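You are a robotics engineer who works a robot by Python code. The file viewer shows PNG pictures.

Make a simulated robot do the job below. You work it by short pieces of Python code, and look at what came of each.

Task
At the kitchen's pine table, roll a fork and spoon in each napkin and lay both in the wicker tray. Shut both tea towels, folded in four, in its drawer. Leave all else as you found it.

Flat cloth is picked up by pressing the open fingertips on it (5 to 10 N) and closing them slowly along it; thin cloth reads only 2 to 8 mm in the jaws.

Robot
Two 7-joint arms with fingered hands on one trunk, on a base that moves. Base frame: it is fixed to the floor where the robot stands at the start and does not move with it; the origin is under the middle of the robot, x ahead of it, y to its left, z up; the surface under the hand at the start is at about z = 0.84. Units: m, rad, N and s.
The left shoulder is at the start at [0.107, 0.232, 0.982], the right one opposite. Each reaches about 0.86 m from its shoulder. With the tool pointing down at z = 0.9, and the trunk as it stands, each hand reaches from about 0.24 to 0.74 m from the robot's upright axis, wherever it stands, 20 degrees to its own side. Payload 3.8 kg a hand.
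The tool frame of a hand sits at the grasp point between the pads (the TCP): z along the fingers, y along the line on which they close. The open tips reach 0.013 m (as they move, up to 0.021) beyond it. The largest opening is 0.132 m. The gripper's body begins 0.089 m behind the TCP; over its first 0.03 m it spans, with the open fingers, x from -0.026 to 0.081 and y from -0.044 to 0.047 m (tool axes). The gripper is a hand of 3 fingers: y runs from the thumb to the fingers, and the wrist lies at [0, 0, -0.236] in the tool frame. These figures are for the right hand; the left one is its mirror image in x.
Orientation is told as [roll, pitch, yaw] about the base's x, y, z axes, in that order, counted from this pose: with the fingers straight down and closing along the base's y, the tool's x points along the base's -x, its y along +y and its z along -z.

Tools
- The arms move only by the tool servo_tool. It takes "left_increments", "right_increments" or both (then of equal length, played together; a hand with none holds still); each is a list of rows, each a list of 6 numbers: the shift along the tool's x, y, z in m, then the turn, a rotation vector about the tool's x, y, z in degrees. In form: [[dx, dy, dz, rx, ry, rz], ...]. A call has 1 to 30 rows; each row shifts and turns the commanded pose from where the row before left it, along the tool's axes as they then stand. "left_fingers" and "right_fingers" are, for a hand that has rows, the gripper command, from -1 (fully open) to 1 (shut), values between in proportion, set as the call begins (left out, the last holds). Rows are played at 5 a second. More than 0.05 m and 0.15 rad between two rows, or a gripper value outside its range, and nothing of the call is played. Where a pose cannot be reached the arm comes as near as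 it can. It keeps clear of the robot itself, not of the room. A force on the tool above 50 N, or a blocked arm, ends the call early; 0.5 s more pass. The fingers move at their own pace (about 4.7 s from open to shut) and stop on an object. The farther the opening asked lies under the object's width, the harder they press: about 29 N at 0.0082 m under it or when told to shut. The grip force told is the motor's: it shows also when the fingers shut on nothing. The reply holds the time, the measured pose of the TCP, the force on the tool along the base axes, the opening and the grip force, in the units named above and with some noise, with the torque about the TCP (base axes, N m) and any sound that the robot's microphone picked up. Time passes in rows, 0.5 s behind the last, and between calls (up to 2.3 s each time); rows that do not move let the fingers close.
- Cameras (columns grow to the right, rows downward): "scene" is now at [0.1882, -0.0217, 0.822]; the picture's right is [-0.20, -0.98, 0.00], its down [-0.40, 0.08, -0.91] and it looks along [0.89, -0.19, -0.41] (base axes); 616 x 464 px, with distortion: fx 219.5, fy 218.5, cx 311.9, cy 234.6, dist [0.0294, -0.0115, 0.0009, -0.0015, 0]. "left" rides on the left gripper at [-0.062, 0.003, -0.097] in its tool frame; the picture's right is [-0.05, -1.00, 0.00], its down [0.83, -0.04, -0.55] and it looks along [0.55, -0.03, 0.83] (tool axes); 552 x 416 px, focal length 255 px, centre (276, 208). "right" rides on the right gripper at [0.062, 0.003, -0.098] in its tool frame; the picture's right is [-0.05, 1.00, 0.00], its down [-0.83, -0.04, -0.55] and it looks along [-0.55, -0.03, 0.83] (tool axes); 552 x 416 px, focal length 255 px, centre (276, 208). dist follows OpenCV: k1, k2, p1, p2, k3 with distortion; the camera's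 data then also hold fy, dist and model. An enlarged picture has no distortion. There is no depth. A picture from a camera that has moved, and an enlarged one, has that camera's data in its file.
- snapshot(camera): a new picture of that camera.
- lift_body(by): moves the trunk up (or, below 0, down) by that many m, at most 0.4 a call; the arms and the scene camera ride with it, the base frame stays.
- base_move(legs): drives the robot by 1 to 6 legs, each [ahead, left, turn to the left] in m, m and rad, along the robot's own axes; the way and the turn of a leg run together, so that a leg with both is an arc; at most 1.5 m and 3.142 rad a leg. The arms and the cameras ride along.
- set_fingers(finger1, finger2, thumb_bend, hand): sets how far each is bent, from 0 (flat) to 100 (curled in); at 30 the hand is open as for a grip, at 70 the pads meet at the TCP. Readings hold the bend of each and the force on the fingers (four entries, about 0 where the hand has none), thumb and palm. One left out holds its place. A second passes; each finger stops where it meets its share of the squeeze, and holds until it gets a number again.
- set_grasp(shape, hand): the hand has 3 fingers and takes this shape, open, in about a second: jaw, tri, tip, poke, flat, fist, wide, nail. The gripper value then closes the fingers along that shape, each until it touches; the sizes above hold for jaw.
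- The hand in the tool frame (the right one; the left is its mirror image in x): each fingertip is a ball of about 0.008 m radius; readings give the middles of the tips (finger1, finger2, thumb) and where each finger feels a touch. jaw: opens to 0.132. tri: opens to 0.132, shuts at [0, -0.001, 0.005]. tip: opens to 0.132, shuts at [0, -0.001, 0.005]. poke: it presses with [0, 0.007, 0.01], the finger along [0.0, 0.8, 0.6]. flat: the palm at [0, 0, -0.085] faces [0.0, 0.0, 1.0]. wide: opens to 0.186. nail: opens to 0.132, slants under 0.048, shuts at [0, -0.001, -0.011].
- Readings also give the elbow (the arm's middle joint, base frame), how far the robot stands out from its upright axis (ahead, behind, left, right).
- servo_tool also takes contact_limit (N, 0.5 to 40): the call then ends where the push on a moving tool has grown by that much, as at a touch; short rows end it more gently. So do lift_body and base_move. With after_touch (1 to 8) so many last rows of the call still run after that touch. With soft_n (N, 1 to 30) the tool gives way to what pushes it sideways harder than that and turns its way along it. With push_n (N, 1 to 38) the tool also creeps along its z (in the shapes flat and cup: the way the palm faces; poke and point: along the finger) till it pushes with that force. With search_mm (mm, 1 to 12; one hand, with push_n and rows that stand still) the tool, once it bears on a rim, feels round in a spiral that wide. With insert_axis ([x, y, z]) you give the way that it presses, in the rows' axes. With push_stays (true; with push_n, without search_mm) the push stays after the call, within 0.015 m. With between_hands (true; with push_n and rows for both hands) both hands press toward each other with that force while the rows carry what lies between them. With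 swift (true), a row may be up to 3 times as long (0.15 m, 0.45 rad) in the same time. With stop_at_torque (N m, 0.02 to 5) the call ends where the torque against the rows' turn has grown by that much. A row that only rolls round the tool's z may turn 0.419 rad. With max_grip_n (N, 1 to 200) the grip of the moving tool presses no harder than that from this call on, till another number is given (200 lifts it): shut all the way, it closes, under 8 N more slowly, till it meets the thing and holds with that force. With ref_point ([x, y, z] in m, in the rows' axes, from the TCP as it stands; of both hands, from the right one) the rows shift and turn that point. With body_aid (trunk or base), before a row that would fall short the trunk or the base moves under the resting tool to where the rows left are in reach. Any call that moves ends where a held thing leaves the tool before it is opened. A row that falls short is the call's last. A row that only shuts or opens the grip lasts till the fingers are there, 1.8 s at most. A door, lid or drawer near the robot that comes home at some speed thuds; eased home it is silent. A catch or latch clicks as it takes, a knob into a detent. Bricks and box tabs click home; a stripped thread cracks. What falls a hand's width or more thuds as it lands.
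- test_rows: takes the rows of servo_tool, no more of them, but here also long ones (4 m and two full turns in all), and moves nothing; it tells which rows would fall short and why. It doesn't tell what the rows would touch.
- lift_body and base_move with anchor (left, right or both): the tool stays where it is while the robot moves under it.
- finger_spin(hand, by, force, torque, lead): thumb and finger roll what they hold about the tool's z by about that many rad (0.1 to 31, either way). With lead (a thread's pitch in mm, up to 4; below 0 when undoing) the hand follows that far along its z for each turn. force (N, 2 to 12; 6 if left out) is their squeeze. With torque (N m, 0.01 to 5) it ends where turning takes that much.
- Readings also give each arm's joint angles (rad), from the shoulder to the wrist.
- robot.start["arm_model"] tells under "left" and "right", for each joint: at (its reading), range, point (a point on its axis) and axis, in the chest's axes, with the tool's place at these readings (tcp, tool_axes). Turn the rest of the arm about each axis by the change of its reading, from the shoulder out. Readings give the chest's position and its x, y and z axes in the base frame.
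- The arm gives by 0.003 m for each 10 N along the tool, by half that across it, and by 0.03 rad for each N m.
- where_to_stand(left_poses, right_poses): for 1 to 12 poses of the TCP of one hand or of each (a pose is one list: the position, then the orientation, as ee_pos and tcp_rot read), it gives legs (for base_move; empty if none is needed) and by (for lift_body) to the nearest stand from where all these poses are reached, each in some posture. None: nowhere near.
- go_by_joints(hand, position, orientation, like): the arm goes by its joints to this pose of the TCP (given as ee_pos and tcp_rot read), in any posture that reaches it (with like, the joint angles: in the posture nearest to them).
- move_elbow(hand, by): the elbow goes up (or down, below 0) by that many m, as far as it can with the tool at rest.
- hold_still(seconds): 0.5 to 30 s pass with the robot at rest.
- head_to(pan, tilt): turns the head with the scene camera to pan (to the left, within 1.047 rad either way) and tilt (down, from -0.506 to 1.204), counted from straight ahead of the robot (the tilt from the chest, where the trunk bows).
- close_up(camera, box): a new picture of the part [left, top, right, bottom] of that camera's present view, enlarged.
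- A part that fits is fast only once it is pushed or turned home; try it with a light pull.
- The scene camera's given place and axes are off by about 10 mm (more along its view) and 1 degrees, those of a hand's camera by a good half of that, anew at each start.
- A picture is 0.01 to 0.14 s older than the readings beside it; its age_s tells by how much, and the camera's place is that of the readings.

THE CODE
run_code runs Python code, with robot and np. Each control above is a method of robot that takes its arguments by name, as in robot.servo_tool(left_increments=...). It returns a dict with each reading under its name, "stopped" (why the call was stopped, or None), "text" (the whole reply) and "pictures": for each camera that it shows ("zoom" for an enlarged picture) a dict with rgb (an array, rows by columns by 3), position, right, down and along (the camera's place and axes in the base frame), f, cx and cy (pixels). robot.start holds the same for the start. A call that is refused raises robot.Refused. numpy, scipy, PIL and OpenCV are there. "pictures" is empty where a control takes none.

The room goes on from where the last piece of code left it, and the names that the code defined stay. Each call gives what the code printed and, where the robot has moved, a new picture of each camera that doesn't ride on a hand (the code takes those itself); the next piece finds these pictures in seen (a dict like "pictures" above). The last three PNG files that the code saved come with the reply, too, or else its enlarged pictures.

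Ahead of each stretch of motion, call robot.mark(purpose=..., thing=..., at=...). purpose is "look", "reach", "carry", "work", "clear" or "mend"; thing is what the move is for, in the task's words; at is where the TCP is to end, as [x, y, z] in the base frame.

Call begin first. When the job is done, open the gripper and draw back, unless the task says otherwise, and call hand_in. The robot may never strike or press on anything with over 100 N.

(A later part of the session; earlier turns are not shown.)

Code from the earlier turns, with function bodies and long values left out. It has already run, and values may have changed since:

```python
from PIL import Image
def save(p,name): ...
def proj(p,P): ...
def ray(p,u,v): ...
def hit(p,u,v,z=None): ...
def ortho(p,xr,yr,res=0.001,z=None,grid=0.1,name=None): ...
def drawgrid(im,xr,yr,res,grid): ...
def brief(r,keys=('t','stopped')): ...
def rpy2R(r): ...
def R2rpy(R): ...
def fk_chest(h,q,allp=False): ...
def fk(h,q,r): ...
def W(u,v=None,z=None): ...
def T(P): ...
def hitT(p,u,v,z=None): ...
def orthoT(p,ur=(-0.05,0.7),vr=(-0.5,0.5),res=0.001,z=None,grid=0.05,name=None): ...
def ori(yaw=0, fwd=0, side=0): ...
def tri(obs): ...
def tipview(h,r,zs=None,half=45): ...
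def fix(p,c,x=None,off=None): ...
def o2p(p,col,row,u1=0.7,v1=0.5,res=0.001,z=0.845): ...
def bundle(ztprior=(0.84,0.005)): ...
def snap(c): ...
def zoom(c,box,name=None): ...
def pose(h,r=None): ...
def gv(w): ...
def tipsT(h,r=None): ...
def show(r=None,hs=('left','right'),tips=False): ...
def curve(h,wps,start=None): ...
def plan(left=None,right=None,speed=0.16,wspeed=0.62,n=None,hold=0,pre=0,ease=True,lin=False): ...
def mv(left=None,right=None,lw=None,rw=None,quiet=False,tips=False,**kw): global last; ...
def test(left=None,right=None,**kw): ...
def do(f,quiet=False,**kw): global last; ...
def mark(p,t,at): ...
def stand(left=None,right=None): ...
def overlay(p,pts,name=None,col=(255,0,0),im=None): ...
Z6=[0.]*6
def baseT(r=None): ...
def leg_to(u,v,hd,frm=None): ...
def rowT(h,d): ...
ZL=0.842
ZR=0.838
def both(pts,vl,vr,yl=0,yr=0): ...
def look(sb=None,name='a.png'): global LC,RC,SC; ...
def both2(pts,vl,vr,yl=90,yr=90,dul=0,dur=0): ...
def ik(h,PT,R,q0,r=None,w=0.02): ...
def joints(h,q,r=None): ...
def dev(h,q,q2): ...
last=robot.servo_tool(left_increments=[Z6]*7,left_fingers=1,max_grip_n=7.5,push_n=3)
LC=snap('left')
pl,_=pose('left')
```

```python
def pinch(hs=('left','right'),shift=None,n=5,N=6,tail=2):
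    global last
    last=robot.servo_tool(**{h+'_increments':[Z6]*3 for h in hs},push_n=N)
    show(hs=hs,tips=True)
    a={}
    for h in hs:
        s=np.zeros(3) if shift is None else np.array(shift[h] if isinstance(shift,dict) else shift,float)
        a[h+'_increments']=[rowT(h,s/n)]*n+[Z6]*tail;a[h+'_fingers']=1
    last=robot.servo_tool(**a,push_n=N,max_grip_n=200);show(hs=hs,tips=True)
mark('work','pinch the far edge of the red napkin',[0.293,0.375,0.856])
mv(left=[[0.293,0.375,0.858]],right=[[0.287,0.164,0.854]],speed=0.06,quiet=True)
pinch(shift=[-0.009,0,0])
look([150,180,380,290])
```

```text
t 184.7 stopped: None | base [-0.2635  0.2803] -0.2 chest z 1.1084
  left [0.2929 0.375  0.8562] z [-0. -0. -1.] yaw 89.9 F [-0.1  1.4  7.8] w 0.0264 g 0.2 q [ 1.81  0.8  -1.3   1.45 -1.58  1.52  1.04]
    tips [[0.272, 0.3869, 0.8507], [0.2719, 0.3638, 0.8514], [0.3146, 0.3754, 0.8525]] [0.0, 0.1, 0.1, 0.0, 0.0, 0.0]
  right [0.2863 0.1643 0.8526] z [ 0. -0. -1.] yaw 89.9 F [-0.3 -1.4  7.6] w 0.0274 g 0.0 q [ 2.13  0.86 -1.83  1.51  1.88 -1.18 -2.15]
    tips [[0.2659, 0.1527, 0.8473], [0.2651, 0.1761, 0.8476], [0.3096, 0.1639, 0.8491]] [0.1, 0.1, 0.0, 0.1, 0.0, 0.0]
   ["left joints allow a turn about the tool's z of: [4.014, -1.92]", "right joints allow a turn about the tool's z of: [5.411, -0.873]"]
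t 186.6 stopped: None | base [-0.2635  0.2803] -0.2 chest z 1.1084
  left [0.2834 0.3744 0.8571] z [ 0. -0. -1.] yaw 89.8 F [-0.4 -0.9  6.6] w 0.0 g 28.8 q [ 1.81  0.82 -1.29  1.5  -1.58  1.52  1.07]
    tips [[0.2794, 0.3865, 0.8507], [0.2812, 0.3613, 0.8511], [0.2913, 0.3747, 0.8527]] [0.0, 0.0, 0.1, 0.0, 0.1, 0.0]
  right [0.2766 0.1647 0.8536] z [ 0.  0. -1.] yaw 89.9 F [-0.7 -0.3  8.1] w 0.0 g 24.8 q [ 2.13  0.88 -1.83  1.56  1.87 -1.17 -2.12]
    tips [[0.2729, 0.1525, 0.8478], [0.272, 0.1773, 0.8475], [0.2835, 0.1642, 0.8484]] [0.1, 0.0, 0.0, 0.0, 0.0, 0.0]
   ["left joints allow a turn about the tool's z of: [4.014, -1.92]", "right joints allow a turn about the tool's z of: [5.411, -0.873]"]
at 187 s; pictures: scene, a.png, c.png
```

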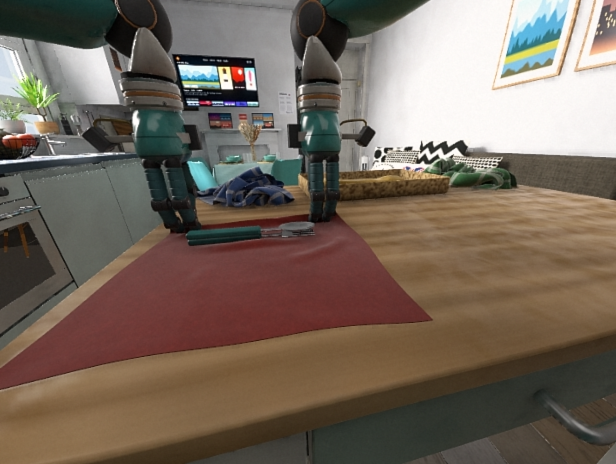

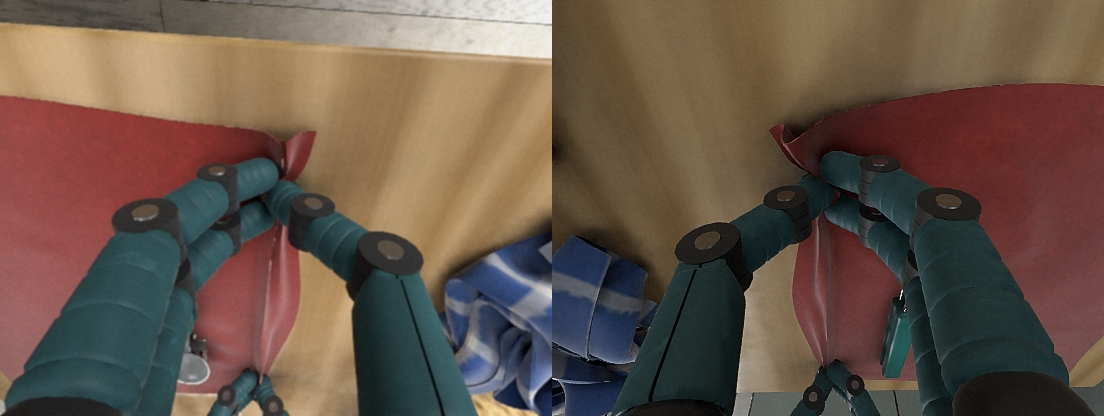

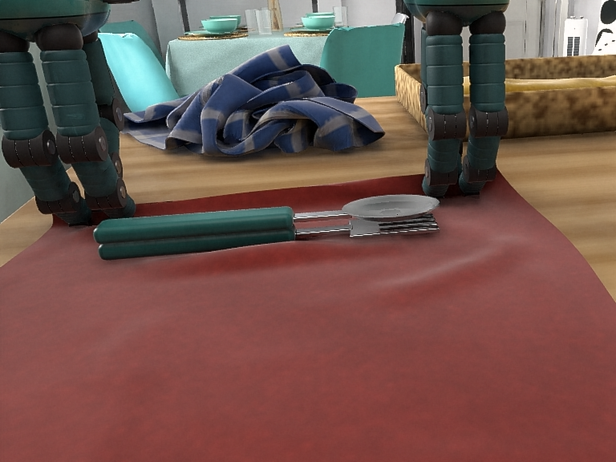

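```python
mark('work','roll the red napkin: far edge over the cutlery',[0.185,0.374,0.87])
a=both2([(0.274,0.036,4),(0.248,0.055,12),(0.218,0.054,20),(0.196,0.042,25)],0.374,0.165,dul=0.002,dur=-0.002)
mv(**a,speed=0.07)
look([130,190,400,320])
Image.fromarray(np.hstack([orthoT(p,(0.10,0.32),(0.10,0.46),0.0006,z=z,grid=0.02) for p,z in((LC,ZL+0.008),(RC,ZR+0.008))])).save('b.png')
```

```text
t 189.6 stopped: None | base [-0.2635  0.2803] -0.2 chest z 1.1081
  left [0.1989 0.3735 0.8804] z [ 0.42  0.   -0.91] yaw 90.3 F [-0.8 -3.6  0.2] w 0.0 g 29.1 q [ 1.8   0.99 -1.33  2.25 -2.04  1.53  1.69]
  right [0.1953 0.1647 0.8771] z [ 0.42  0.   -0.91] yaw 90.2 F [ 0.5  3.1 -0.2] w 0.0 g 29.1 q [ 2.29  1.04 -1.93  2.29  1.17 -1.1  -1.29]
   ["left joints allow a turn about the tool's z of: [5.236, -1.571]", "right joints allow a turn about the tool's z of: [4.712, -2.094]"]
at 190 s; pictures: scene, a.png, c.png, b.png
```

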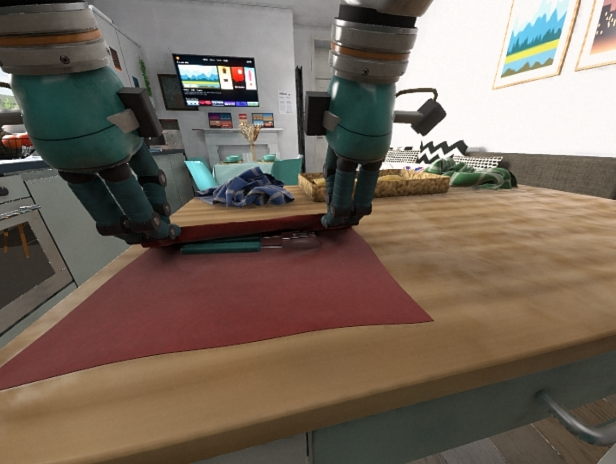

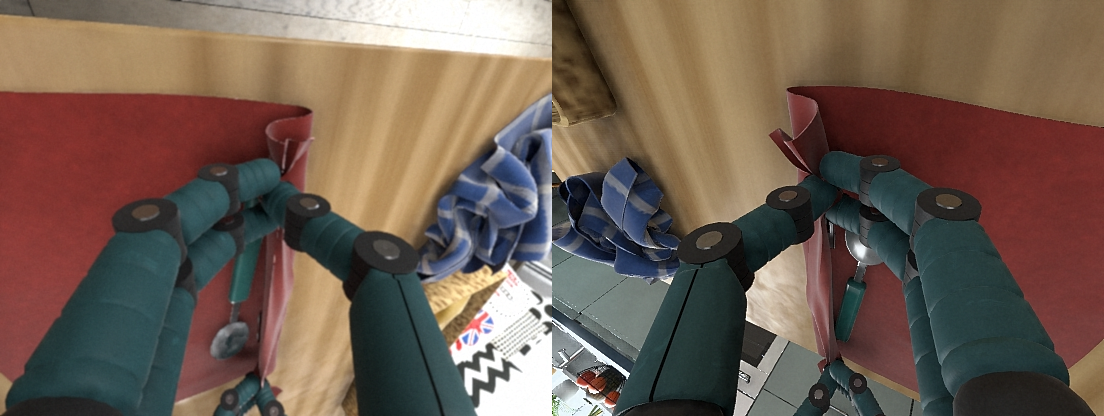

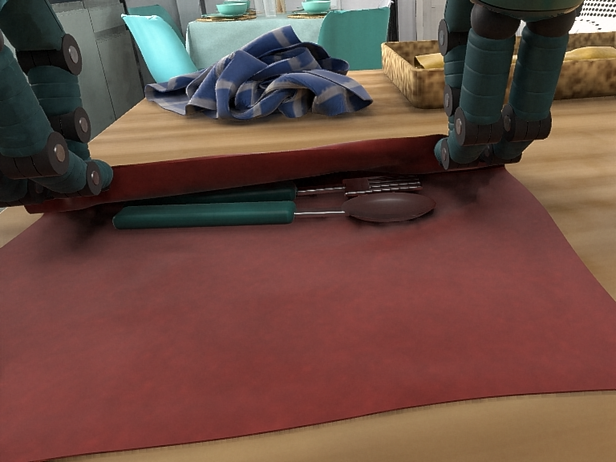

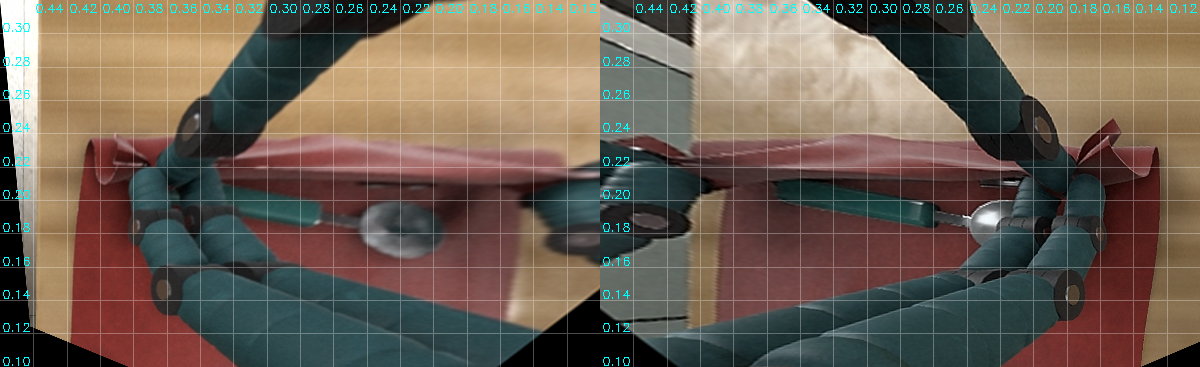

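```python
mv(left=[([0.184,0.3735,ZL+0.035],ori(90,25)),([0.178,0.3735,ZL+0.025],ori(90,25))],right=[([0.174,0.1655,ZR+0.036],ori(90,25)),([0.165,0.1655,ZR+0.025],ori(90,25))],speed=0.05)
mark('clear','red napkin',[0.16,0.374,0.9])
pl,_=pose('left');pr,_=pose('right')
mv(left=[pl+[-0.003,0,0.003]],right=[pr+[-0.003,0,0.003]],lw=0.026,rw=0.026,n=3,hold=1,quiet=True)
mark('reach','near edge of the red napkin',[0.075,0.374,0.88])
mv(left=[(pl+[-0.008,0,0.032],ori(90,17)),([0.11,0.378,0.90],ori(90,3)),([0.075,0.38,0.882],ori(90))],right=[(pr+[-0.008,0,0.032],ori(90,17)),([0.105,0.172,0.896],ori(90,3)),([0.075,0.176,0.878],ori(90))],speed=0.1,tips=True)
look([130,190,400,320])
Image.fromarray(np.hstack([orthoT(p,(-0.02,0.26),(0.10,0.46),0.0006,z=z,grid=0.02) for p,z in((LC,ZL),(RC,ZR))])).save('b.png')
```

```text
t 191.2 stopped: None | base [-0.2635  0.2803] -0.2 chest z 1.1103
  left [0.1782 0.3739 0.8668] z [ 0.43 -0.   -0.9 ] yaw 89.7 F [-0.1 -3.3  0.3] w 0.0 g 29.2 q [ 1.77  0.99 -1.37  2.31 -2.09  1.53  1.75]
  right [0.1647 0.166  0.8618] z [ 0.42  0.   -0.91] yaw 90.0 F [0.7 3.3 0.1] w 0.0 g 29.4 q [ 2.25  1.01 -1.94  2.38  1.07 -1.15 -1.15]
   ["left joints allow a turn about the tool's z of: [5.411, -1.571]", "right joints allow a turn about the tool's z of: [4.712, -2.269]"]
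t 194.6 stopped: None | base [-0.2634  0.2803] -0.2 chest z 1.1091
  left [0.0738 0.3798 0.882 ] z [-0.  0. -1.] yaw 90.2 F [ 0.3 -0.2 -0.1] w 0.0272 g 0.1 q [ 1.78  1.02 -1.24  2.34 -1.55  1.54  1.73]
    tips [[0.0527, 0.3914, 0.8768], [0.0532, 0.3681, 0.8775], [0.0964, 0.3807, 0.8774]] [0.0, 0.0, 0.0, 0.0, 0.0, 0.0]
  right [0.0744 0.1763 0.8773] z [-0. -0. -1.] yaw 89.9 F [ 0.1 -0.5 -0.2] w 0.0258 g 0.1 q [ 2.32  1.03 -1.87  2.34  1.71 -1.07 -1.46]
    tips [[0.0546, 0.1638, 0.8726], [0.0533, 0.1887, 0.8724], [0.0956, 0.177, 0.873]] [0.0, 0.1, 0.0, 0.0, 0.1, 0.0]
   ["left joints allow a turn about the tool's z of: [4.712, -1.222]", "right joints allow a turn about the tool's z of: [4.887, -1.571]"]
at 195 s; pictures: scene, a.png, c.png, b.png
```

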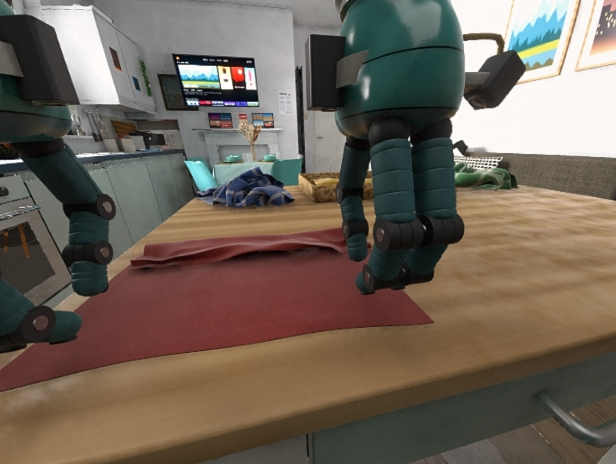

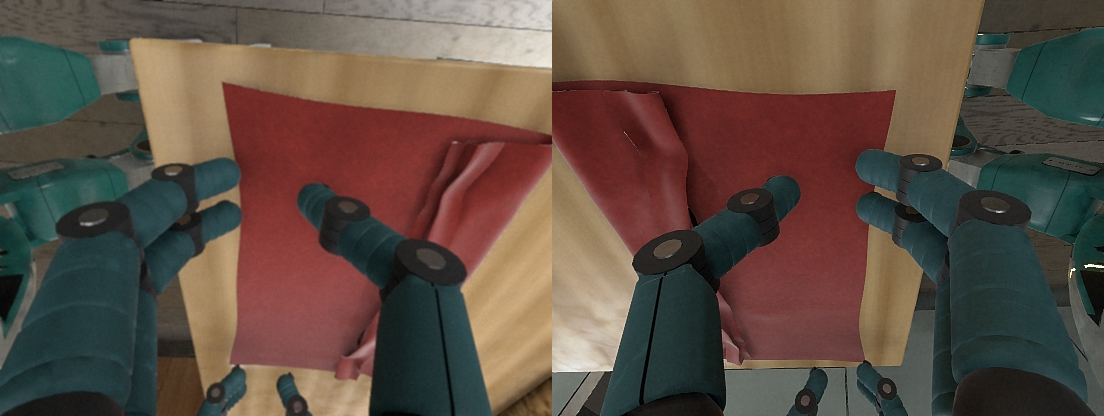

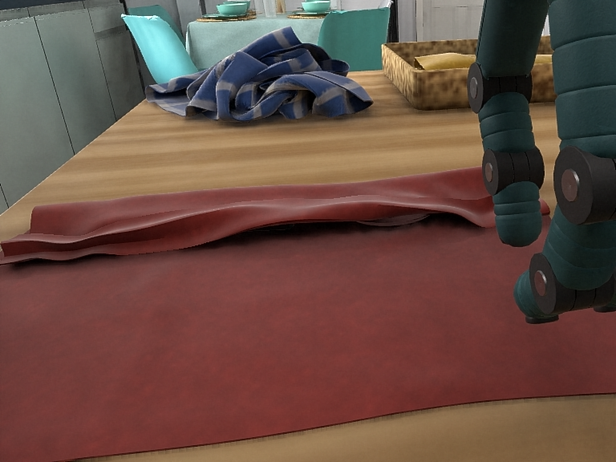

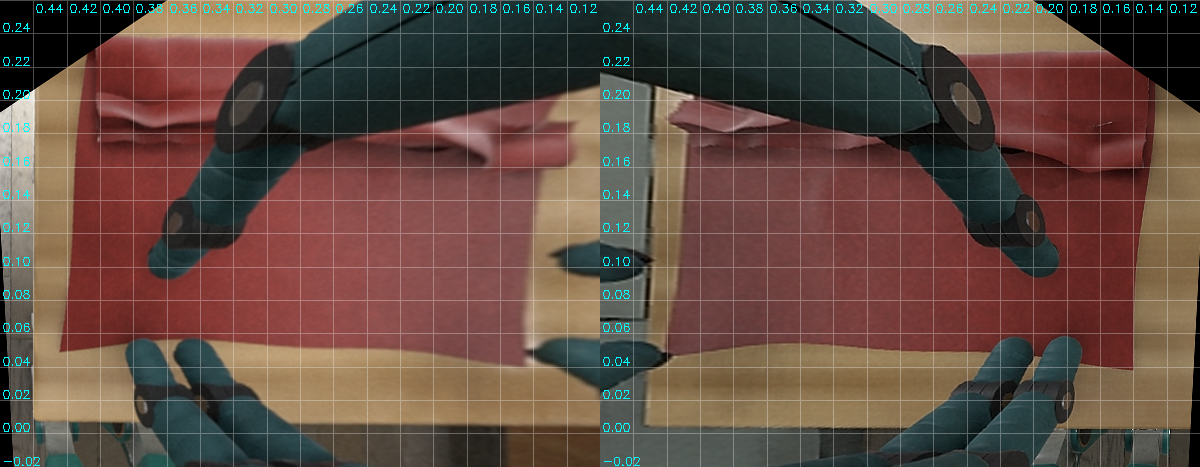

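```python
mark('work','pinch the near edge of the red napkin',[0.079,0.382,0.856])
mv(left=[[0.0795,0.382,0.858]],right=[[0.068,0.182,0.854]],speed=0.06,quiet=True)
pinch(shift=[0.010,0,0])
look()
mark('work','roll the red napkin: second turn over the bundle',[0.275,0.382,0.866])
a=both2([(0.092,0.045,0),(0.125,0.078,-5),(0.17,0.088,-14),(0.215,0.074,-21),(0.245,0.052,-24)],0.3808,0.1828,dul=0.005,dur=-0.005)
if last['left_finger_force']>10: mv(**a,speed=0.09)
look([130,170,420,320],'b.png')
```

```text
t 196.7 stopped: None | base [-0.2635  0.2803] -0.2 chest z 1.1096
  left [0.0802 0.3821 0.8556] z [-0.  0. -1.] yaw 90.2 F [-0.1  0.7  8.2] w 0.0276 g 0.1 q [ 1.74  1.01 -1.3   2.32 -1.63  1.5   1.7 ]
    tips [[0.0591, 0.3938, 0.8503], [0.0596, 0.3705, 0.8511], [0.1028, 0.383, 0.8511]] [0.1, 0.0, 0.0, 0.0, 0.0, 0.0]
  right [0.0695 0.1822 0.8533] z [ 0. -0. -1.] yaw 89.8 F [ 0.2 -0.9  5.4] w 0.026 g 0.1 q [ 2.27  0.97 -1.89  2.35  1.62 -1.04 -1.39]
    tips [[0.0497, 0.1698, 0.8485], [0.0485, 0.1947, 0.8484], [0.0907, 0.1829, 0.849]] [0.1, 0.0, 0.0, 0.0, 0.0, 0.1]
   ["left joints allow a turn about the tool's z of: [4.712, -1.222]", "right joints allow a turn about the tool's z of: [4.363, -1.571]"]
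t 198.6 stopped: None | base [-0.2635  0.2803] -0.2 chest z 1.1094
  left [0.0898 0.381  0.8564] z [-0.  0. -1.] yaw 90.2 F [-0.4 -0.6  7.6] w 0.0 g 29.0 q [ 1.74  1.01 -1.29  2.28 -1.62  1.51  1.67]
    tips [[0.0872, 0.3929, 0.851], [0.086, 0.3691, 0.8501], [0.0974, 0.3809, 0.8531]] [0.1, 0.1, 0.0, 0.0, 0.1, 0.0]
  right [0.0779 0.1829 0.8538] z [-0.  0. -1.] yaw 90.0 F [-0.9  1.   7.2] w 0.0 g 25.3 q [ 2.26  0.98 -1.89  2.32  1.63 -1.04 -1.43]
    tips [[0.074, 0.1712, 0.8478], [0.073, 0.1954, 0.8475], [0.0863, 0.1829, 0.85]] [0.0, 0.1, 0.1, 0.0, 0.1, 0.0]
   ["left joints allow a turn about the tool's z of: [4.538, -1.222]", "right joints allow a turn about the tool's z of: [4.363, -1.571]"]
t 202.4 stopped: None | base [-0.2635  0.2803] -0.2 chest z 1.1088
  left [0.2505 0.3812 0.8914] z [-0.41 -0.   -0.91] yaw 90.0 F [ 0.  -2.   0.2] w 0.0 g 29.3 q [ 1.84  0.7  -1.26  1.15 -1.27  1.84  0.88]
  right [0.2407 0.1823 0.8869] z [-0.4  -0.   -0.92] yaw 90.1 F [-0.2  2.   0.1] w 0.0 g 29.0 q [ 2.09  0.73 -1.74  1.21  2.21 -1.58 -2.34]
   ["left joints allow a turn about the tool's z of: [3.84, -2.618]", "right joints allow a turn about the tool's z of: [5.585, -0.698]"]
at 202 s; pictures: scene, a.png, b.png, c.png
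```

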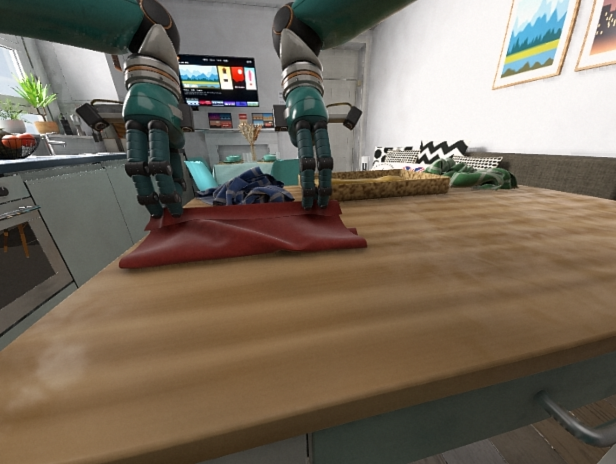

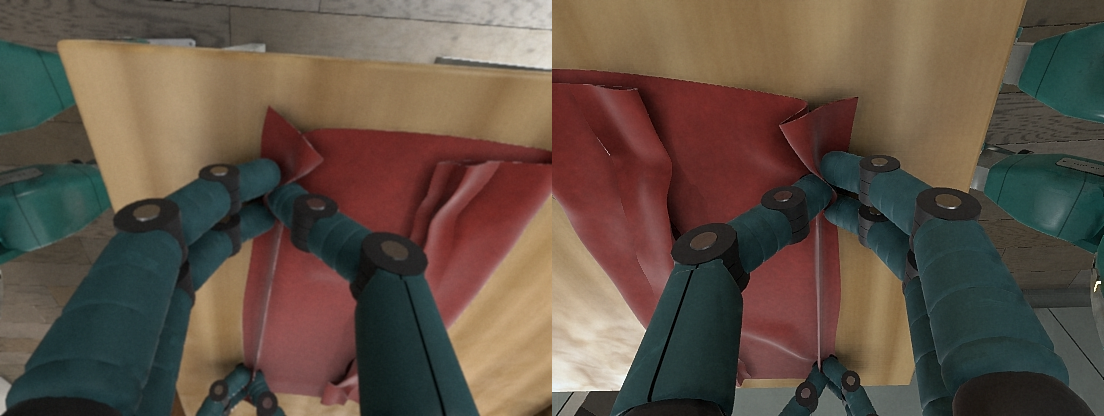

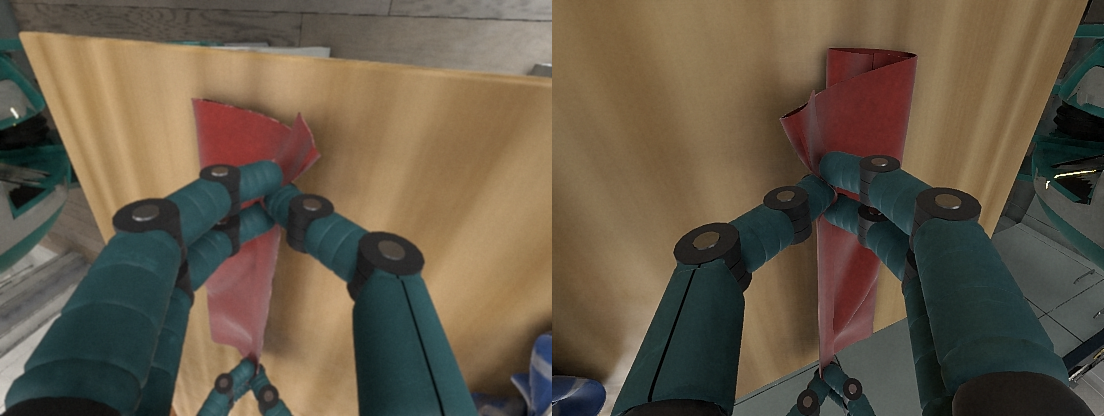

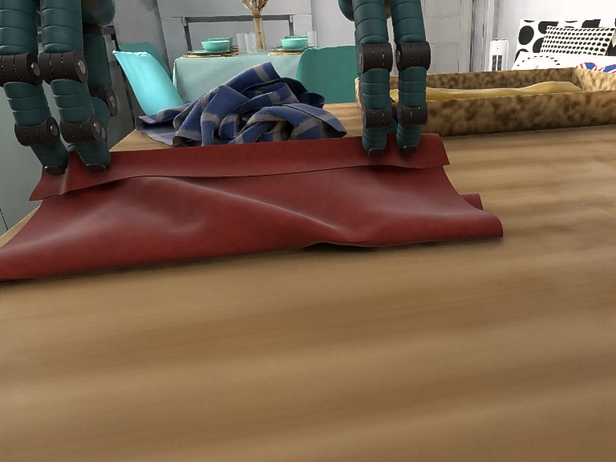

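```python
a=both2([(0.268,0.036,-25),(0.279,0.022,-25)],0.3808,0.1828,dul=0.003,dur=-0.003)
mv(**a,speed=0.05)
look(name='c.png')
mark('clear','edge of the red napkin',[0.28,0.38,0.89])
pl,_=pose('left');pr,_=pose('right')
mv(left=[pl+[0.003,0,0.003]],right=[pr+[0.003,0,0.003]],lw=0.02,rw=0.02,n=3,hold=0,quiet=True)
mark('reach','red roll',[0.21,0.342,0.9])
mv(left=[([0.287,0.376,0.893],ori(90,-18)),([0.212,0.342,0.90],ori(90))],right=[([0.281,0.185,0.889],ori(90,-18)),([0.204,0.206,0.896],ori(90))],lw=0.058,rw=0.062,speed=0.09,tips=True)
look()
Image.fromarray(np.hstack([orthoT(p,(0.12,0.34),(0.10,0.46),0.0006,z=z,grid=0.02) for p,z in((LC,ZL+0.008),(RC,ZR+0.008))])).save('b.png')
```

```text
t 204.1 stopped: None | base [-0.2635  0.2803] -0.2 chest z 1.1095
  left [0.2814 0.381  0.8644] z [-0.42 -0.   -0.91] yaw 90.0 F [-0.3 -1.8  0.1] w 0.0 g 29.2 q [ 1.84  0.58 -1.29  0.88 -1.32  1.84  0.72]
  right [0.2756 0.1825 0.8597] z [-0.42 -0.   -0.91] yaw 90.1 F [-0.5  1.7  0.2] w 0.0 g 28.7 q [ 2.02  0.59 -1.76  0.91  2.21 -1.65 -2.49]
   ["left joints allow a turn about the tool's z of: [3.665, -2.269]", "right joints allow a turn about the tool's z of: [5.76, -0.524]"]
t 207.5 stopped: None | base [-0.2635  0.2803] -0.2 chest z 1.1114
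  left [0.2121 0.342  0.9008] z [-0. -0. -1.] yaw 89.9 F [0.2 0.3 0.1] w 0.057 g 0.0 q [ 1.86  0.85 -1.26  1.77 -1.52  1.57  1.33]
    tips [[0.1761, 0.3547, 0.8961], [0.1757, 0.3306, 0.8961], [0.2501, 0.3419, 0.8964]] [0.1, 0.0, 0.1, 0.0, 0.0, 0.0]
  right [0.2043 0.2058 0.897 ] z [-0.  0. -1.] yaw 90.0 F [-0.2  0.   0. ] w 0.0614 g 0.0 q [ 2.26  0.9  -1.82  1.82  1.89 -1.17 -1.87]
    tips [[0.1667, 0.1942, 0.8911], [0.1656, 0.2179, 0.8915], [0.2446, 0.2065, 0.8931]] [0.0, 0.1, 0.0, 0.0, 0.0, 0.0]
   ["left joints allow a turn about the tool's z of: [4.189, -1.571]", "right joints allow a turn about the tool's z of: [5.411, -1.047]"]
at 207 s; pictures: scene, c.png, a.png, b.png
```

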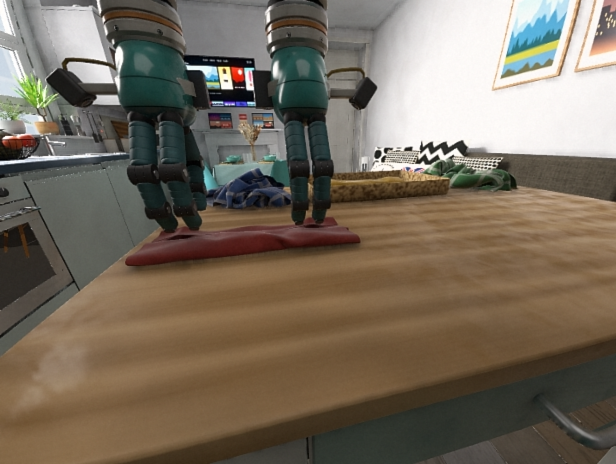

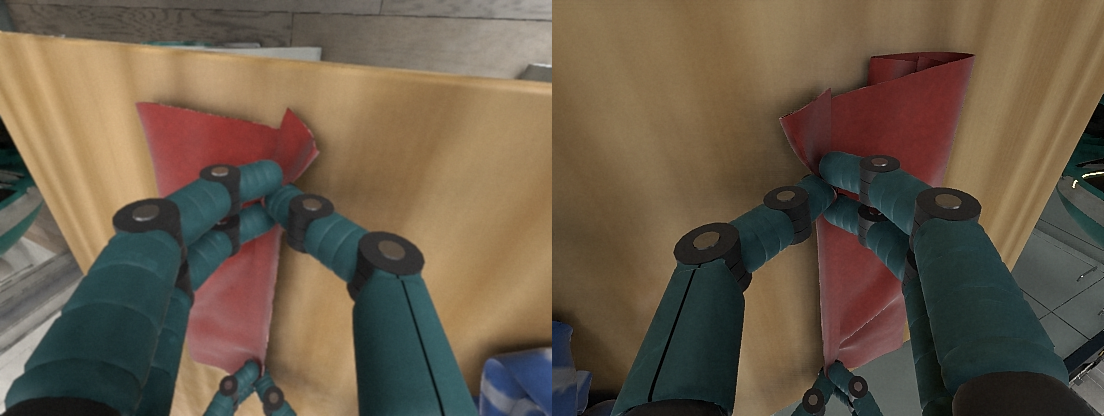

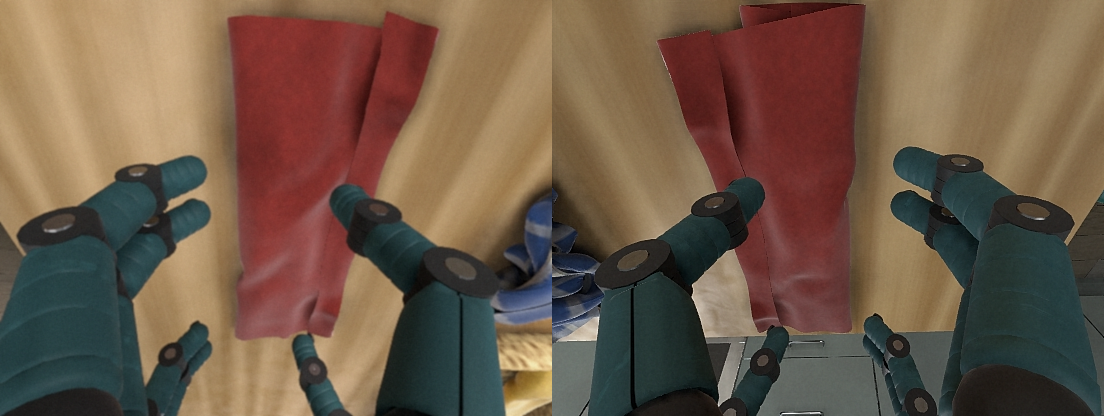

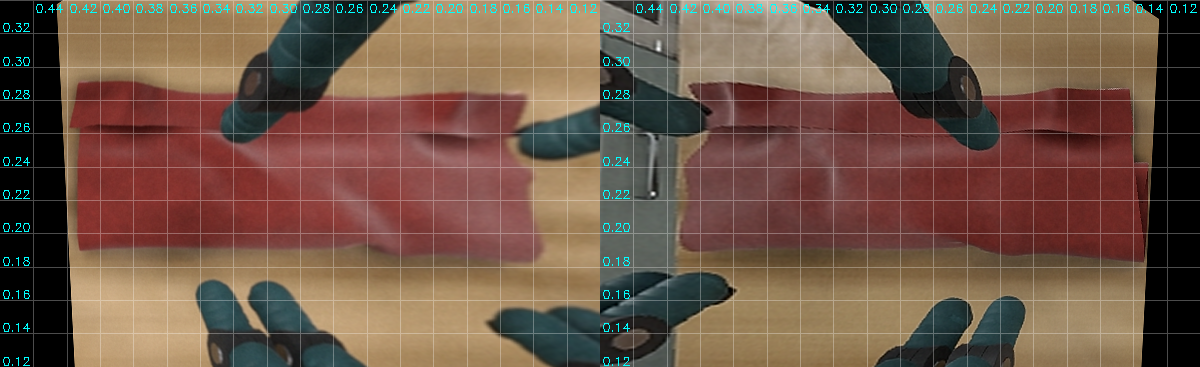

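```python
mark('reach','red roll',[0.216,0.342,0.856])
mv(left=[[0.2155,0.342,0.859]],right=[[0.214,0.207,0.855]],speed=0.07,quiet=True)
last=robot.servo_tool(left_increments=[Z6]*3,right_increments=[Z6]*3,push_n=2.5);show(tips=True)
last=robot.servo_tool(left_increments=[Z6]*9,right_increments=[Z6]*9,left_fingers=1,right_fingers=1,push_n=2.5,max_grip_n=10);show(tips=True)
look([110,170,420,320])
```

```text
t 210.2 stopped: None | base [-0.2635  0.2803] -0.2 chest z 1.109
  left [0.2152 0.3421 0.8563] z [-0. -0. -1.] yaw 89.9 F [0.3 0.1 1.5] w 0.0572 g 0.0 q [ 1.82  0.83 -1.32  1.76 -1.58  1.5   1.32]
    tips [[0.1792, 0.3548, 0.8516], [0.1788, 0.3307, 0.8516], [0.2532, 0.3419, 0.8519]] [0.6, 0.1, 0.0, 0.0, 0.0, 0.0]
  right [0.2138 0.2069 0.8528] z [-0.01  0.   -1.  ] yaw 90.0 F [ 0.3 -0.4  2.8] w 0.0614 g 0.2 q [ 2.21  0.84 -1.87  1.78  1.84 -1.1  -1.88]
    tips [[0.1762, 0.1945, 0.8484], [0.175, 0.219, 0.8474], [0.254, 0.2076, 0.8488]] [2.0, 0.0, 0.0, 0.0, 0.0, 0.0]
   ["left joints allow a turn about the tool's z of: [4.189, -1.571]", "right joints allow a turn about the tool's z of: [5.236, -1.047]"]
t 214.2 stopped: None | base [-0.2635  0.2803] -0.2 chest z 1.1089
  left [0.2147 0.3418 0.8593] z [-0. -0. -1.] yaw 89.9 F [ 0.1 -0.6  2.9] w 0.0276 g 4.6 q [ 1.82  0.83 -1.32  1.76 -1.57  1.5   1.32]
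    tips [[0.1934, 0.3539, 0.8537], [0.1927, 0.3302, 0.8546], [0.2405, 0.3416, 0.854]] [0.1, 0.0, 0.0, 0.0, 5.5, 0.0]
  right [0.2142 0.2075 0.8543] z [ 0.  0. -1.] yaw 89.9 F [0.7 0.3 2.4] w 0.0188 g 9.9 q [ 2.21  0.85 -1.87  1.78  1.84 -1.1  -1.87]
    tips [[0.1985, 0.195, 0.8483], [0.1953, 0.2197, 0.8498], [0.228, 0.2072, 0.8512]] [0.0, 0.9, 0.0, 0.0, 2.1, 0.1]
   ["left joints allow a turn about the tool's z of: [4.189, -1.571]", "right joints allow a turn about the tool's z of: [5.236, -1.047]"]
at 215 s; pictures: scene, a.png, c.png
```

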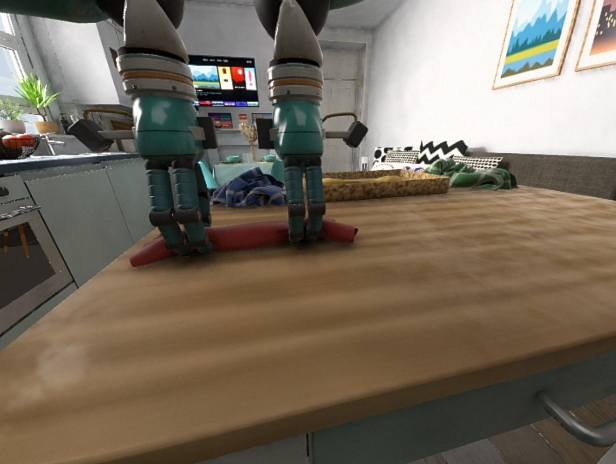

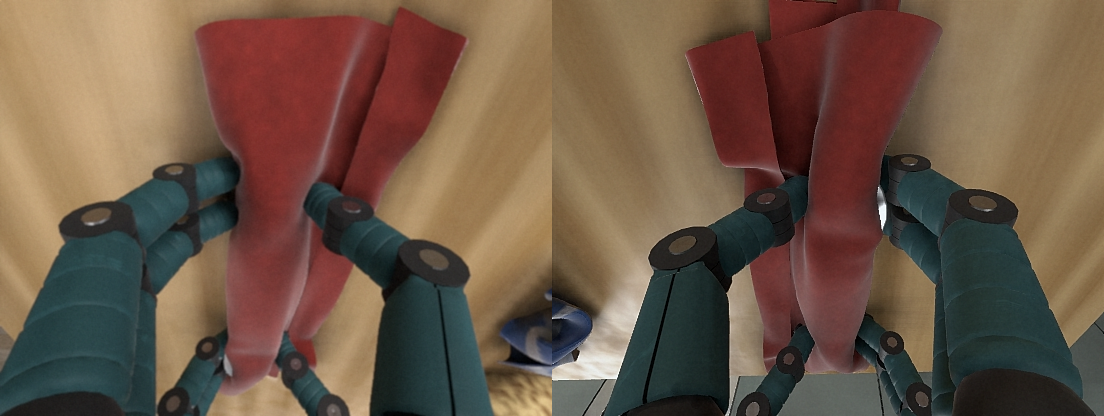

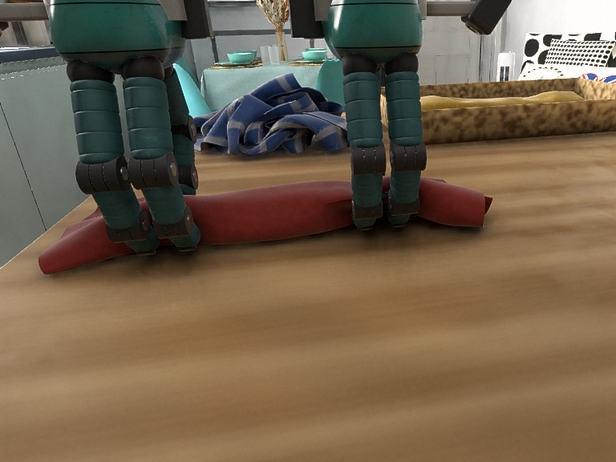

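```python
zoom('right',[270,140,400,270],'a.png');zoom('left',[190,320,300,405],'b.png');zoom('scene',[265,205,345,265],'c.png');
```

```text
at 218 s; pictures: a.png, b.png, c.png
```

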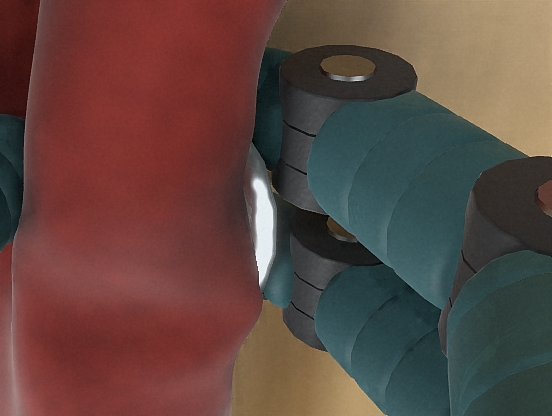

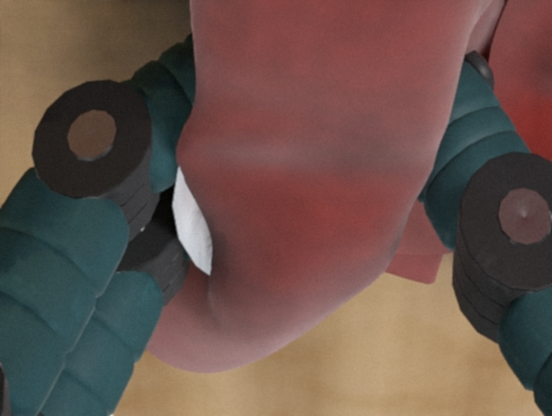

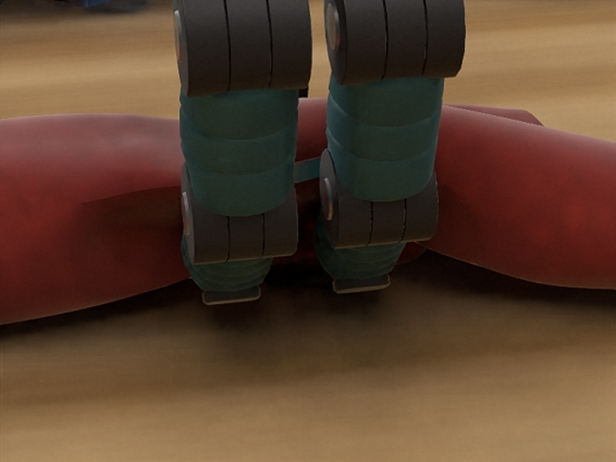

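```python
mark('carry','red roll to the wicker tray',[0.23,0.342,0.945])
mv(left=[[0.216,0.3415,0.885],[0.235,0.3415,0.948]],right=[[0.213,0.2075,0.880],[0.233,0.2075,0.944]],speed=0.07,tips=True,max_grip_n=6)
look([110,120,420,290])
```

```text
t 219.8 stopped: stopped in row 6 (left hand): the held thing left the tool; the commanded pose is now the measured one | base [-0.2634  0.2803] -0.2 chest z 1.1085
  left [0.2239 0.3418 0.9179] z [-0. -0. -1.] yaw 89.9 F [ 0.1  0.1 -0.4] w 0.0027 g 0.1 q [ 1.91  0.85 -1.26  1.72 -1.48  1.6   1.29]
    tips [[0.2145, 0.3535, 0.9129], [0.2134, 0.3301, 0.9137], [0.2333, 0.3409, 0.9142]] [0.1, 0.0, 0.0, 0.0, 0.1, 0.1]
  right [0.2196 0.2074 0.913 ] z [-0.  0. -1.] yaw 90.0 F [-0.   0.1 -0.5] w 0.0123 g 3.1 q [ 2.3   0.89 -1.81  1.76  1.94 -1.21 -1.93]
    tips [[0.2093, 0.1955, 0.9085], [0.2007, 0.2195, 0.9086], [0.2282, 0.2083, 0.9105]] [0.1, 0.0, 0.0, 0.0, 0.0, 0.0]
   ["left joints allow a turn about the tool's z of: [4.189, -1.745]", "right joints allow a turn about the tool's z of: [5.411, -1.047]", 'stopped in row 6 (left hand): the held thing left the tool; the commanded pose is now the measured one']
at 221 s; pictures: scene, a.png, c.png
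```

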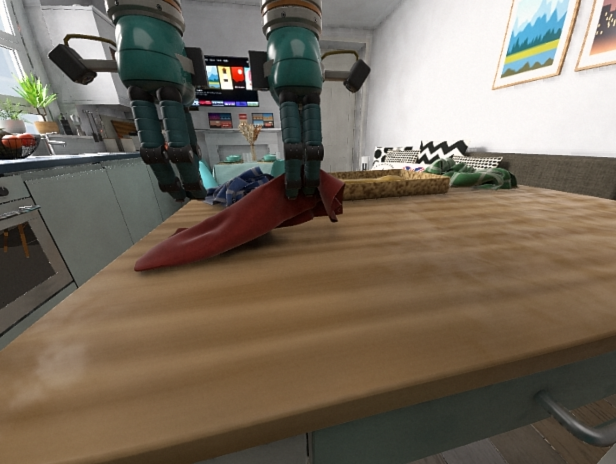

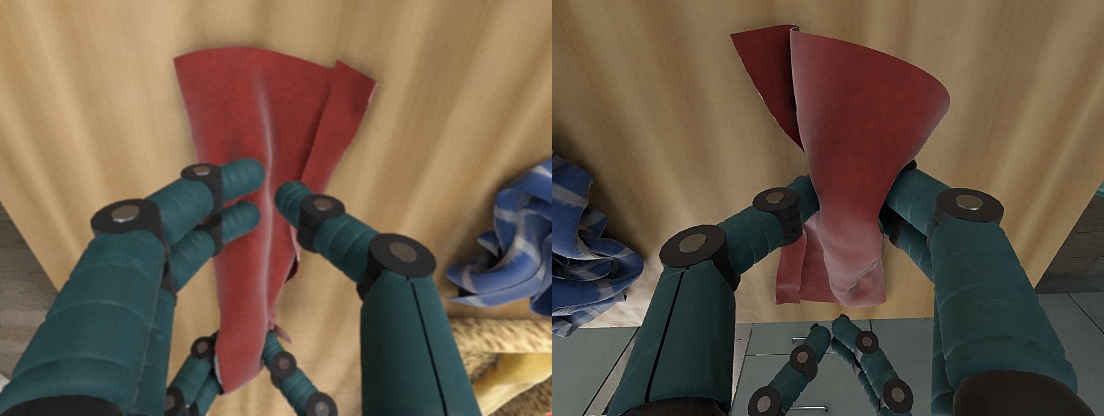

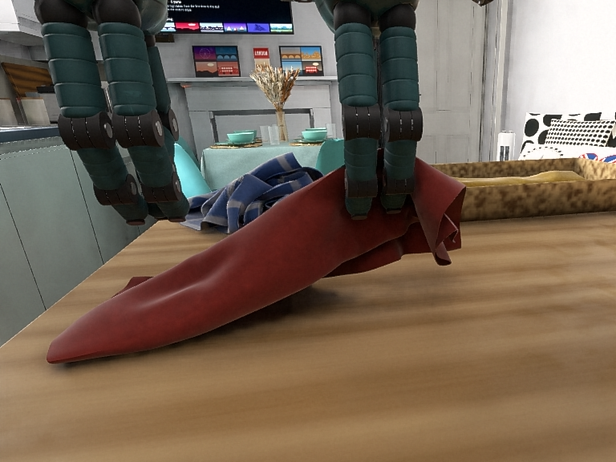

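```python
mark('mend','red roll',[0.216,0.342,0.9])
mv(left=[[0.218,0.342,0.903]],right=[[0.217,0.205,0.88],[0.215,0.203,0.858]],lw=0.062,speed=0.04,tips=True)
look([110,170,420,320])
Image.fromarray(np.hstack([orthoT(p,(0.12,0.34),(0.10,0.46),0.0006,z=z,grid=0.02) for p,z in((LC,ZL+0.008),(RC,ZR+0.008))])).save('b.png')
```

```text
t 222.8 stopped: None | base [-0.2634  0.2803] -0.2 chest z 1.1078
  left [0.2174 0.3419 0.9031] z [-0. -0. -1.] yaw 89.8 F [ 0.4 -0.4 -0.1] w 0.0617 g 0.1 q [ 1.89  0.85 -1.27  1.75 -1.5   1.57  1.32]
    tips [[0.1779, 0.3546, 0.8979], [0.1787, 0.3307, 0.8984], [0.2573, 0.3424, 0.8996]] [0.0, 0.0, 0.0, 0.0, 0.0, 0.0]
  right [0.2155 0.2026 0.8587] z [-0.  0. -1.] yaw 90.0 F [-0.2  0.3  0.5] w 0.0095 g 3.3 q [ 2.22  0.86 -1.87  1.78  1.86 -1.11 -1.89]
    tips [[0.2065, 0.1904, 0.8537], [0.1976, 0.2157, 0.8546], [0.2241, 0.2035, 0.8562]] [0.0, 0.0, 0.0, 0.1, 0.1, 0.0]
   ["left joints allow a turn about the tool's z of: [4.189, -1.745]", "right joints allow a turn about the tool's z of: [5.236, -1.047]"]
at 223 s; pictures: scene, a.png, c.png, b.png
```

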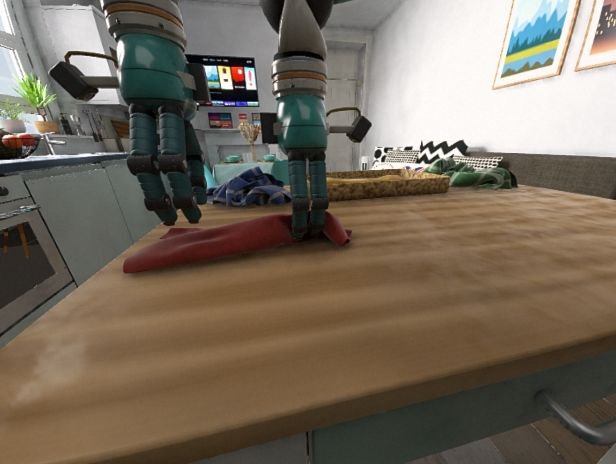

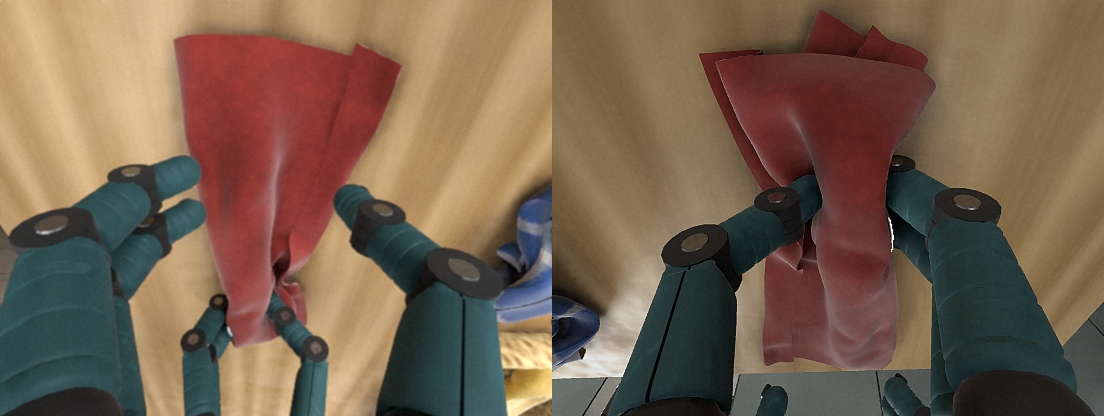

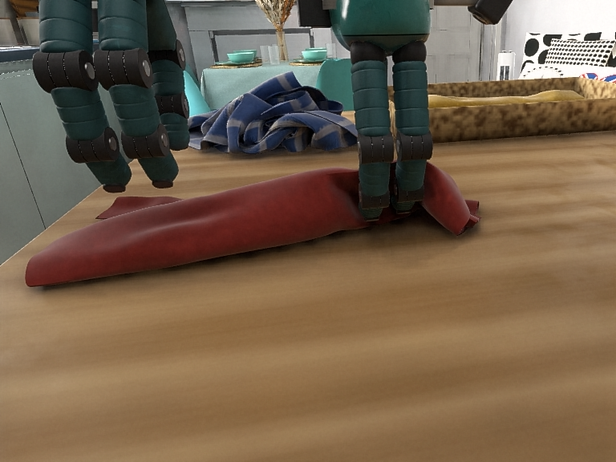

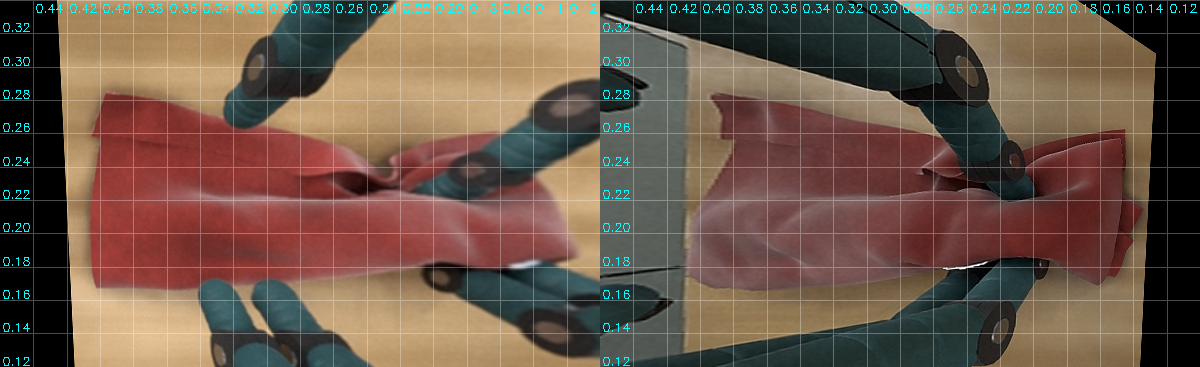

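```python
mark('mend','red roll',[0.198,0.377,0.856])
mv(left=[[0.201,0.372,0.885],[0.198,0.377,0.859]],lw=0.068,speed=0.08,quiet=True)
last=robot.servo_tool(left_increments=[Z6]*3,push_n=6);show(hs=['left'],tips=True)
last=robot.servo_tool(left_increments=[Z6]*14,left_fingers=1,push_n=6,max_grip_n=20);show(tips=True)
look([110,170,420,320])
```

```text
t 225.4 stopped: None | base [-0.2635  0.2803] -0.2 chest z 1.1079
  left [0.1983 0.3771 0.8556] z [-0. -0. -1.] yaw 89.9 F [0.2 0.6 6.4] w 0.0671 g 0.1 q [ 1.78  0.95 -1.3   1.89 -1.59  1.5   1.33]
    tips [[0.1564, 0.3892, 0.8507], [0.1565, 0.3652, 0.8495], [0.24, 0.377, 0.8511]] [2.8, 0.6, 0.0, 0.1, 0.0, 0.1]
   ["left joints allow a turn about the tool's z of: [4.189, -1.571]"]
t 231.6 stopped: None | base [-0.2635  0.2803] -0.2 chest z 1.1078
  left [0.1986 0.3764 0.8565] z [-0. -0. -1.] yaw 89.8 F [-0.4  0.8  6.3] w 0.0 g 19.7 q [ 1.78  0.94 -1.3   1.88 -1.58  1.5   1.33]
    tips [[0.1924, 0.3879, 0.8501], [0.1931, 0.3654, 0.8512], [0.2087, 0.3769, 0.8521]] [0.3, 1.4, 0.1, 0.0, 0.0, 0.0]
  right [0.2146 0.2024 0.859 ] z [-0.  0. -1.] yaw 90.0 F [-0.1 -0.4 -0.1] w 0.0093 g 2.9 q [ 2.22  0.86 -1.87  1.78  1.85 -1.11 -1.89]
    tips [[0.2035, 0.1903, 0.8537], [0.1977, 0.2145, 0.855], [0.2232, 0.2033, 0.8565]] [0.2, 0.0, 0.0, 0.0, 0.1, 0.0]
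   ["left joints allow a turn about the tool's z of: [4.189, -1.571]"]
at 232 s; pictures: scene, a.png, c.png
```

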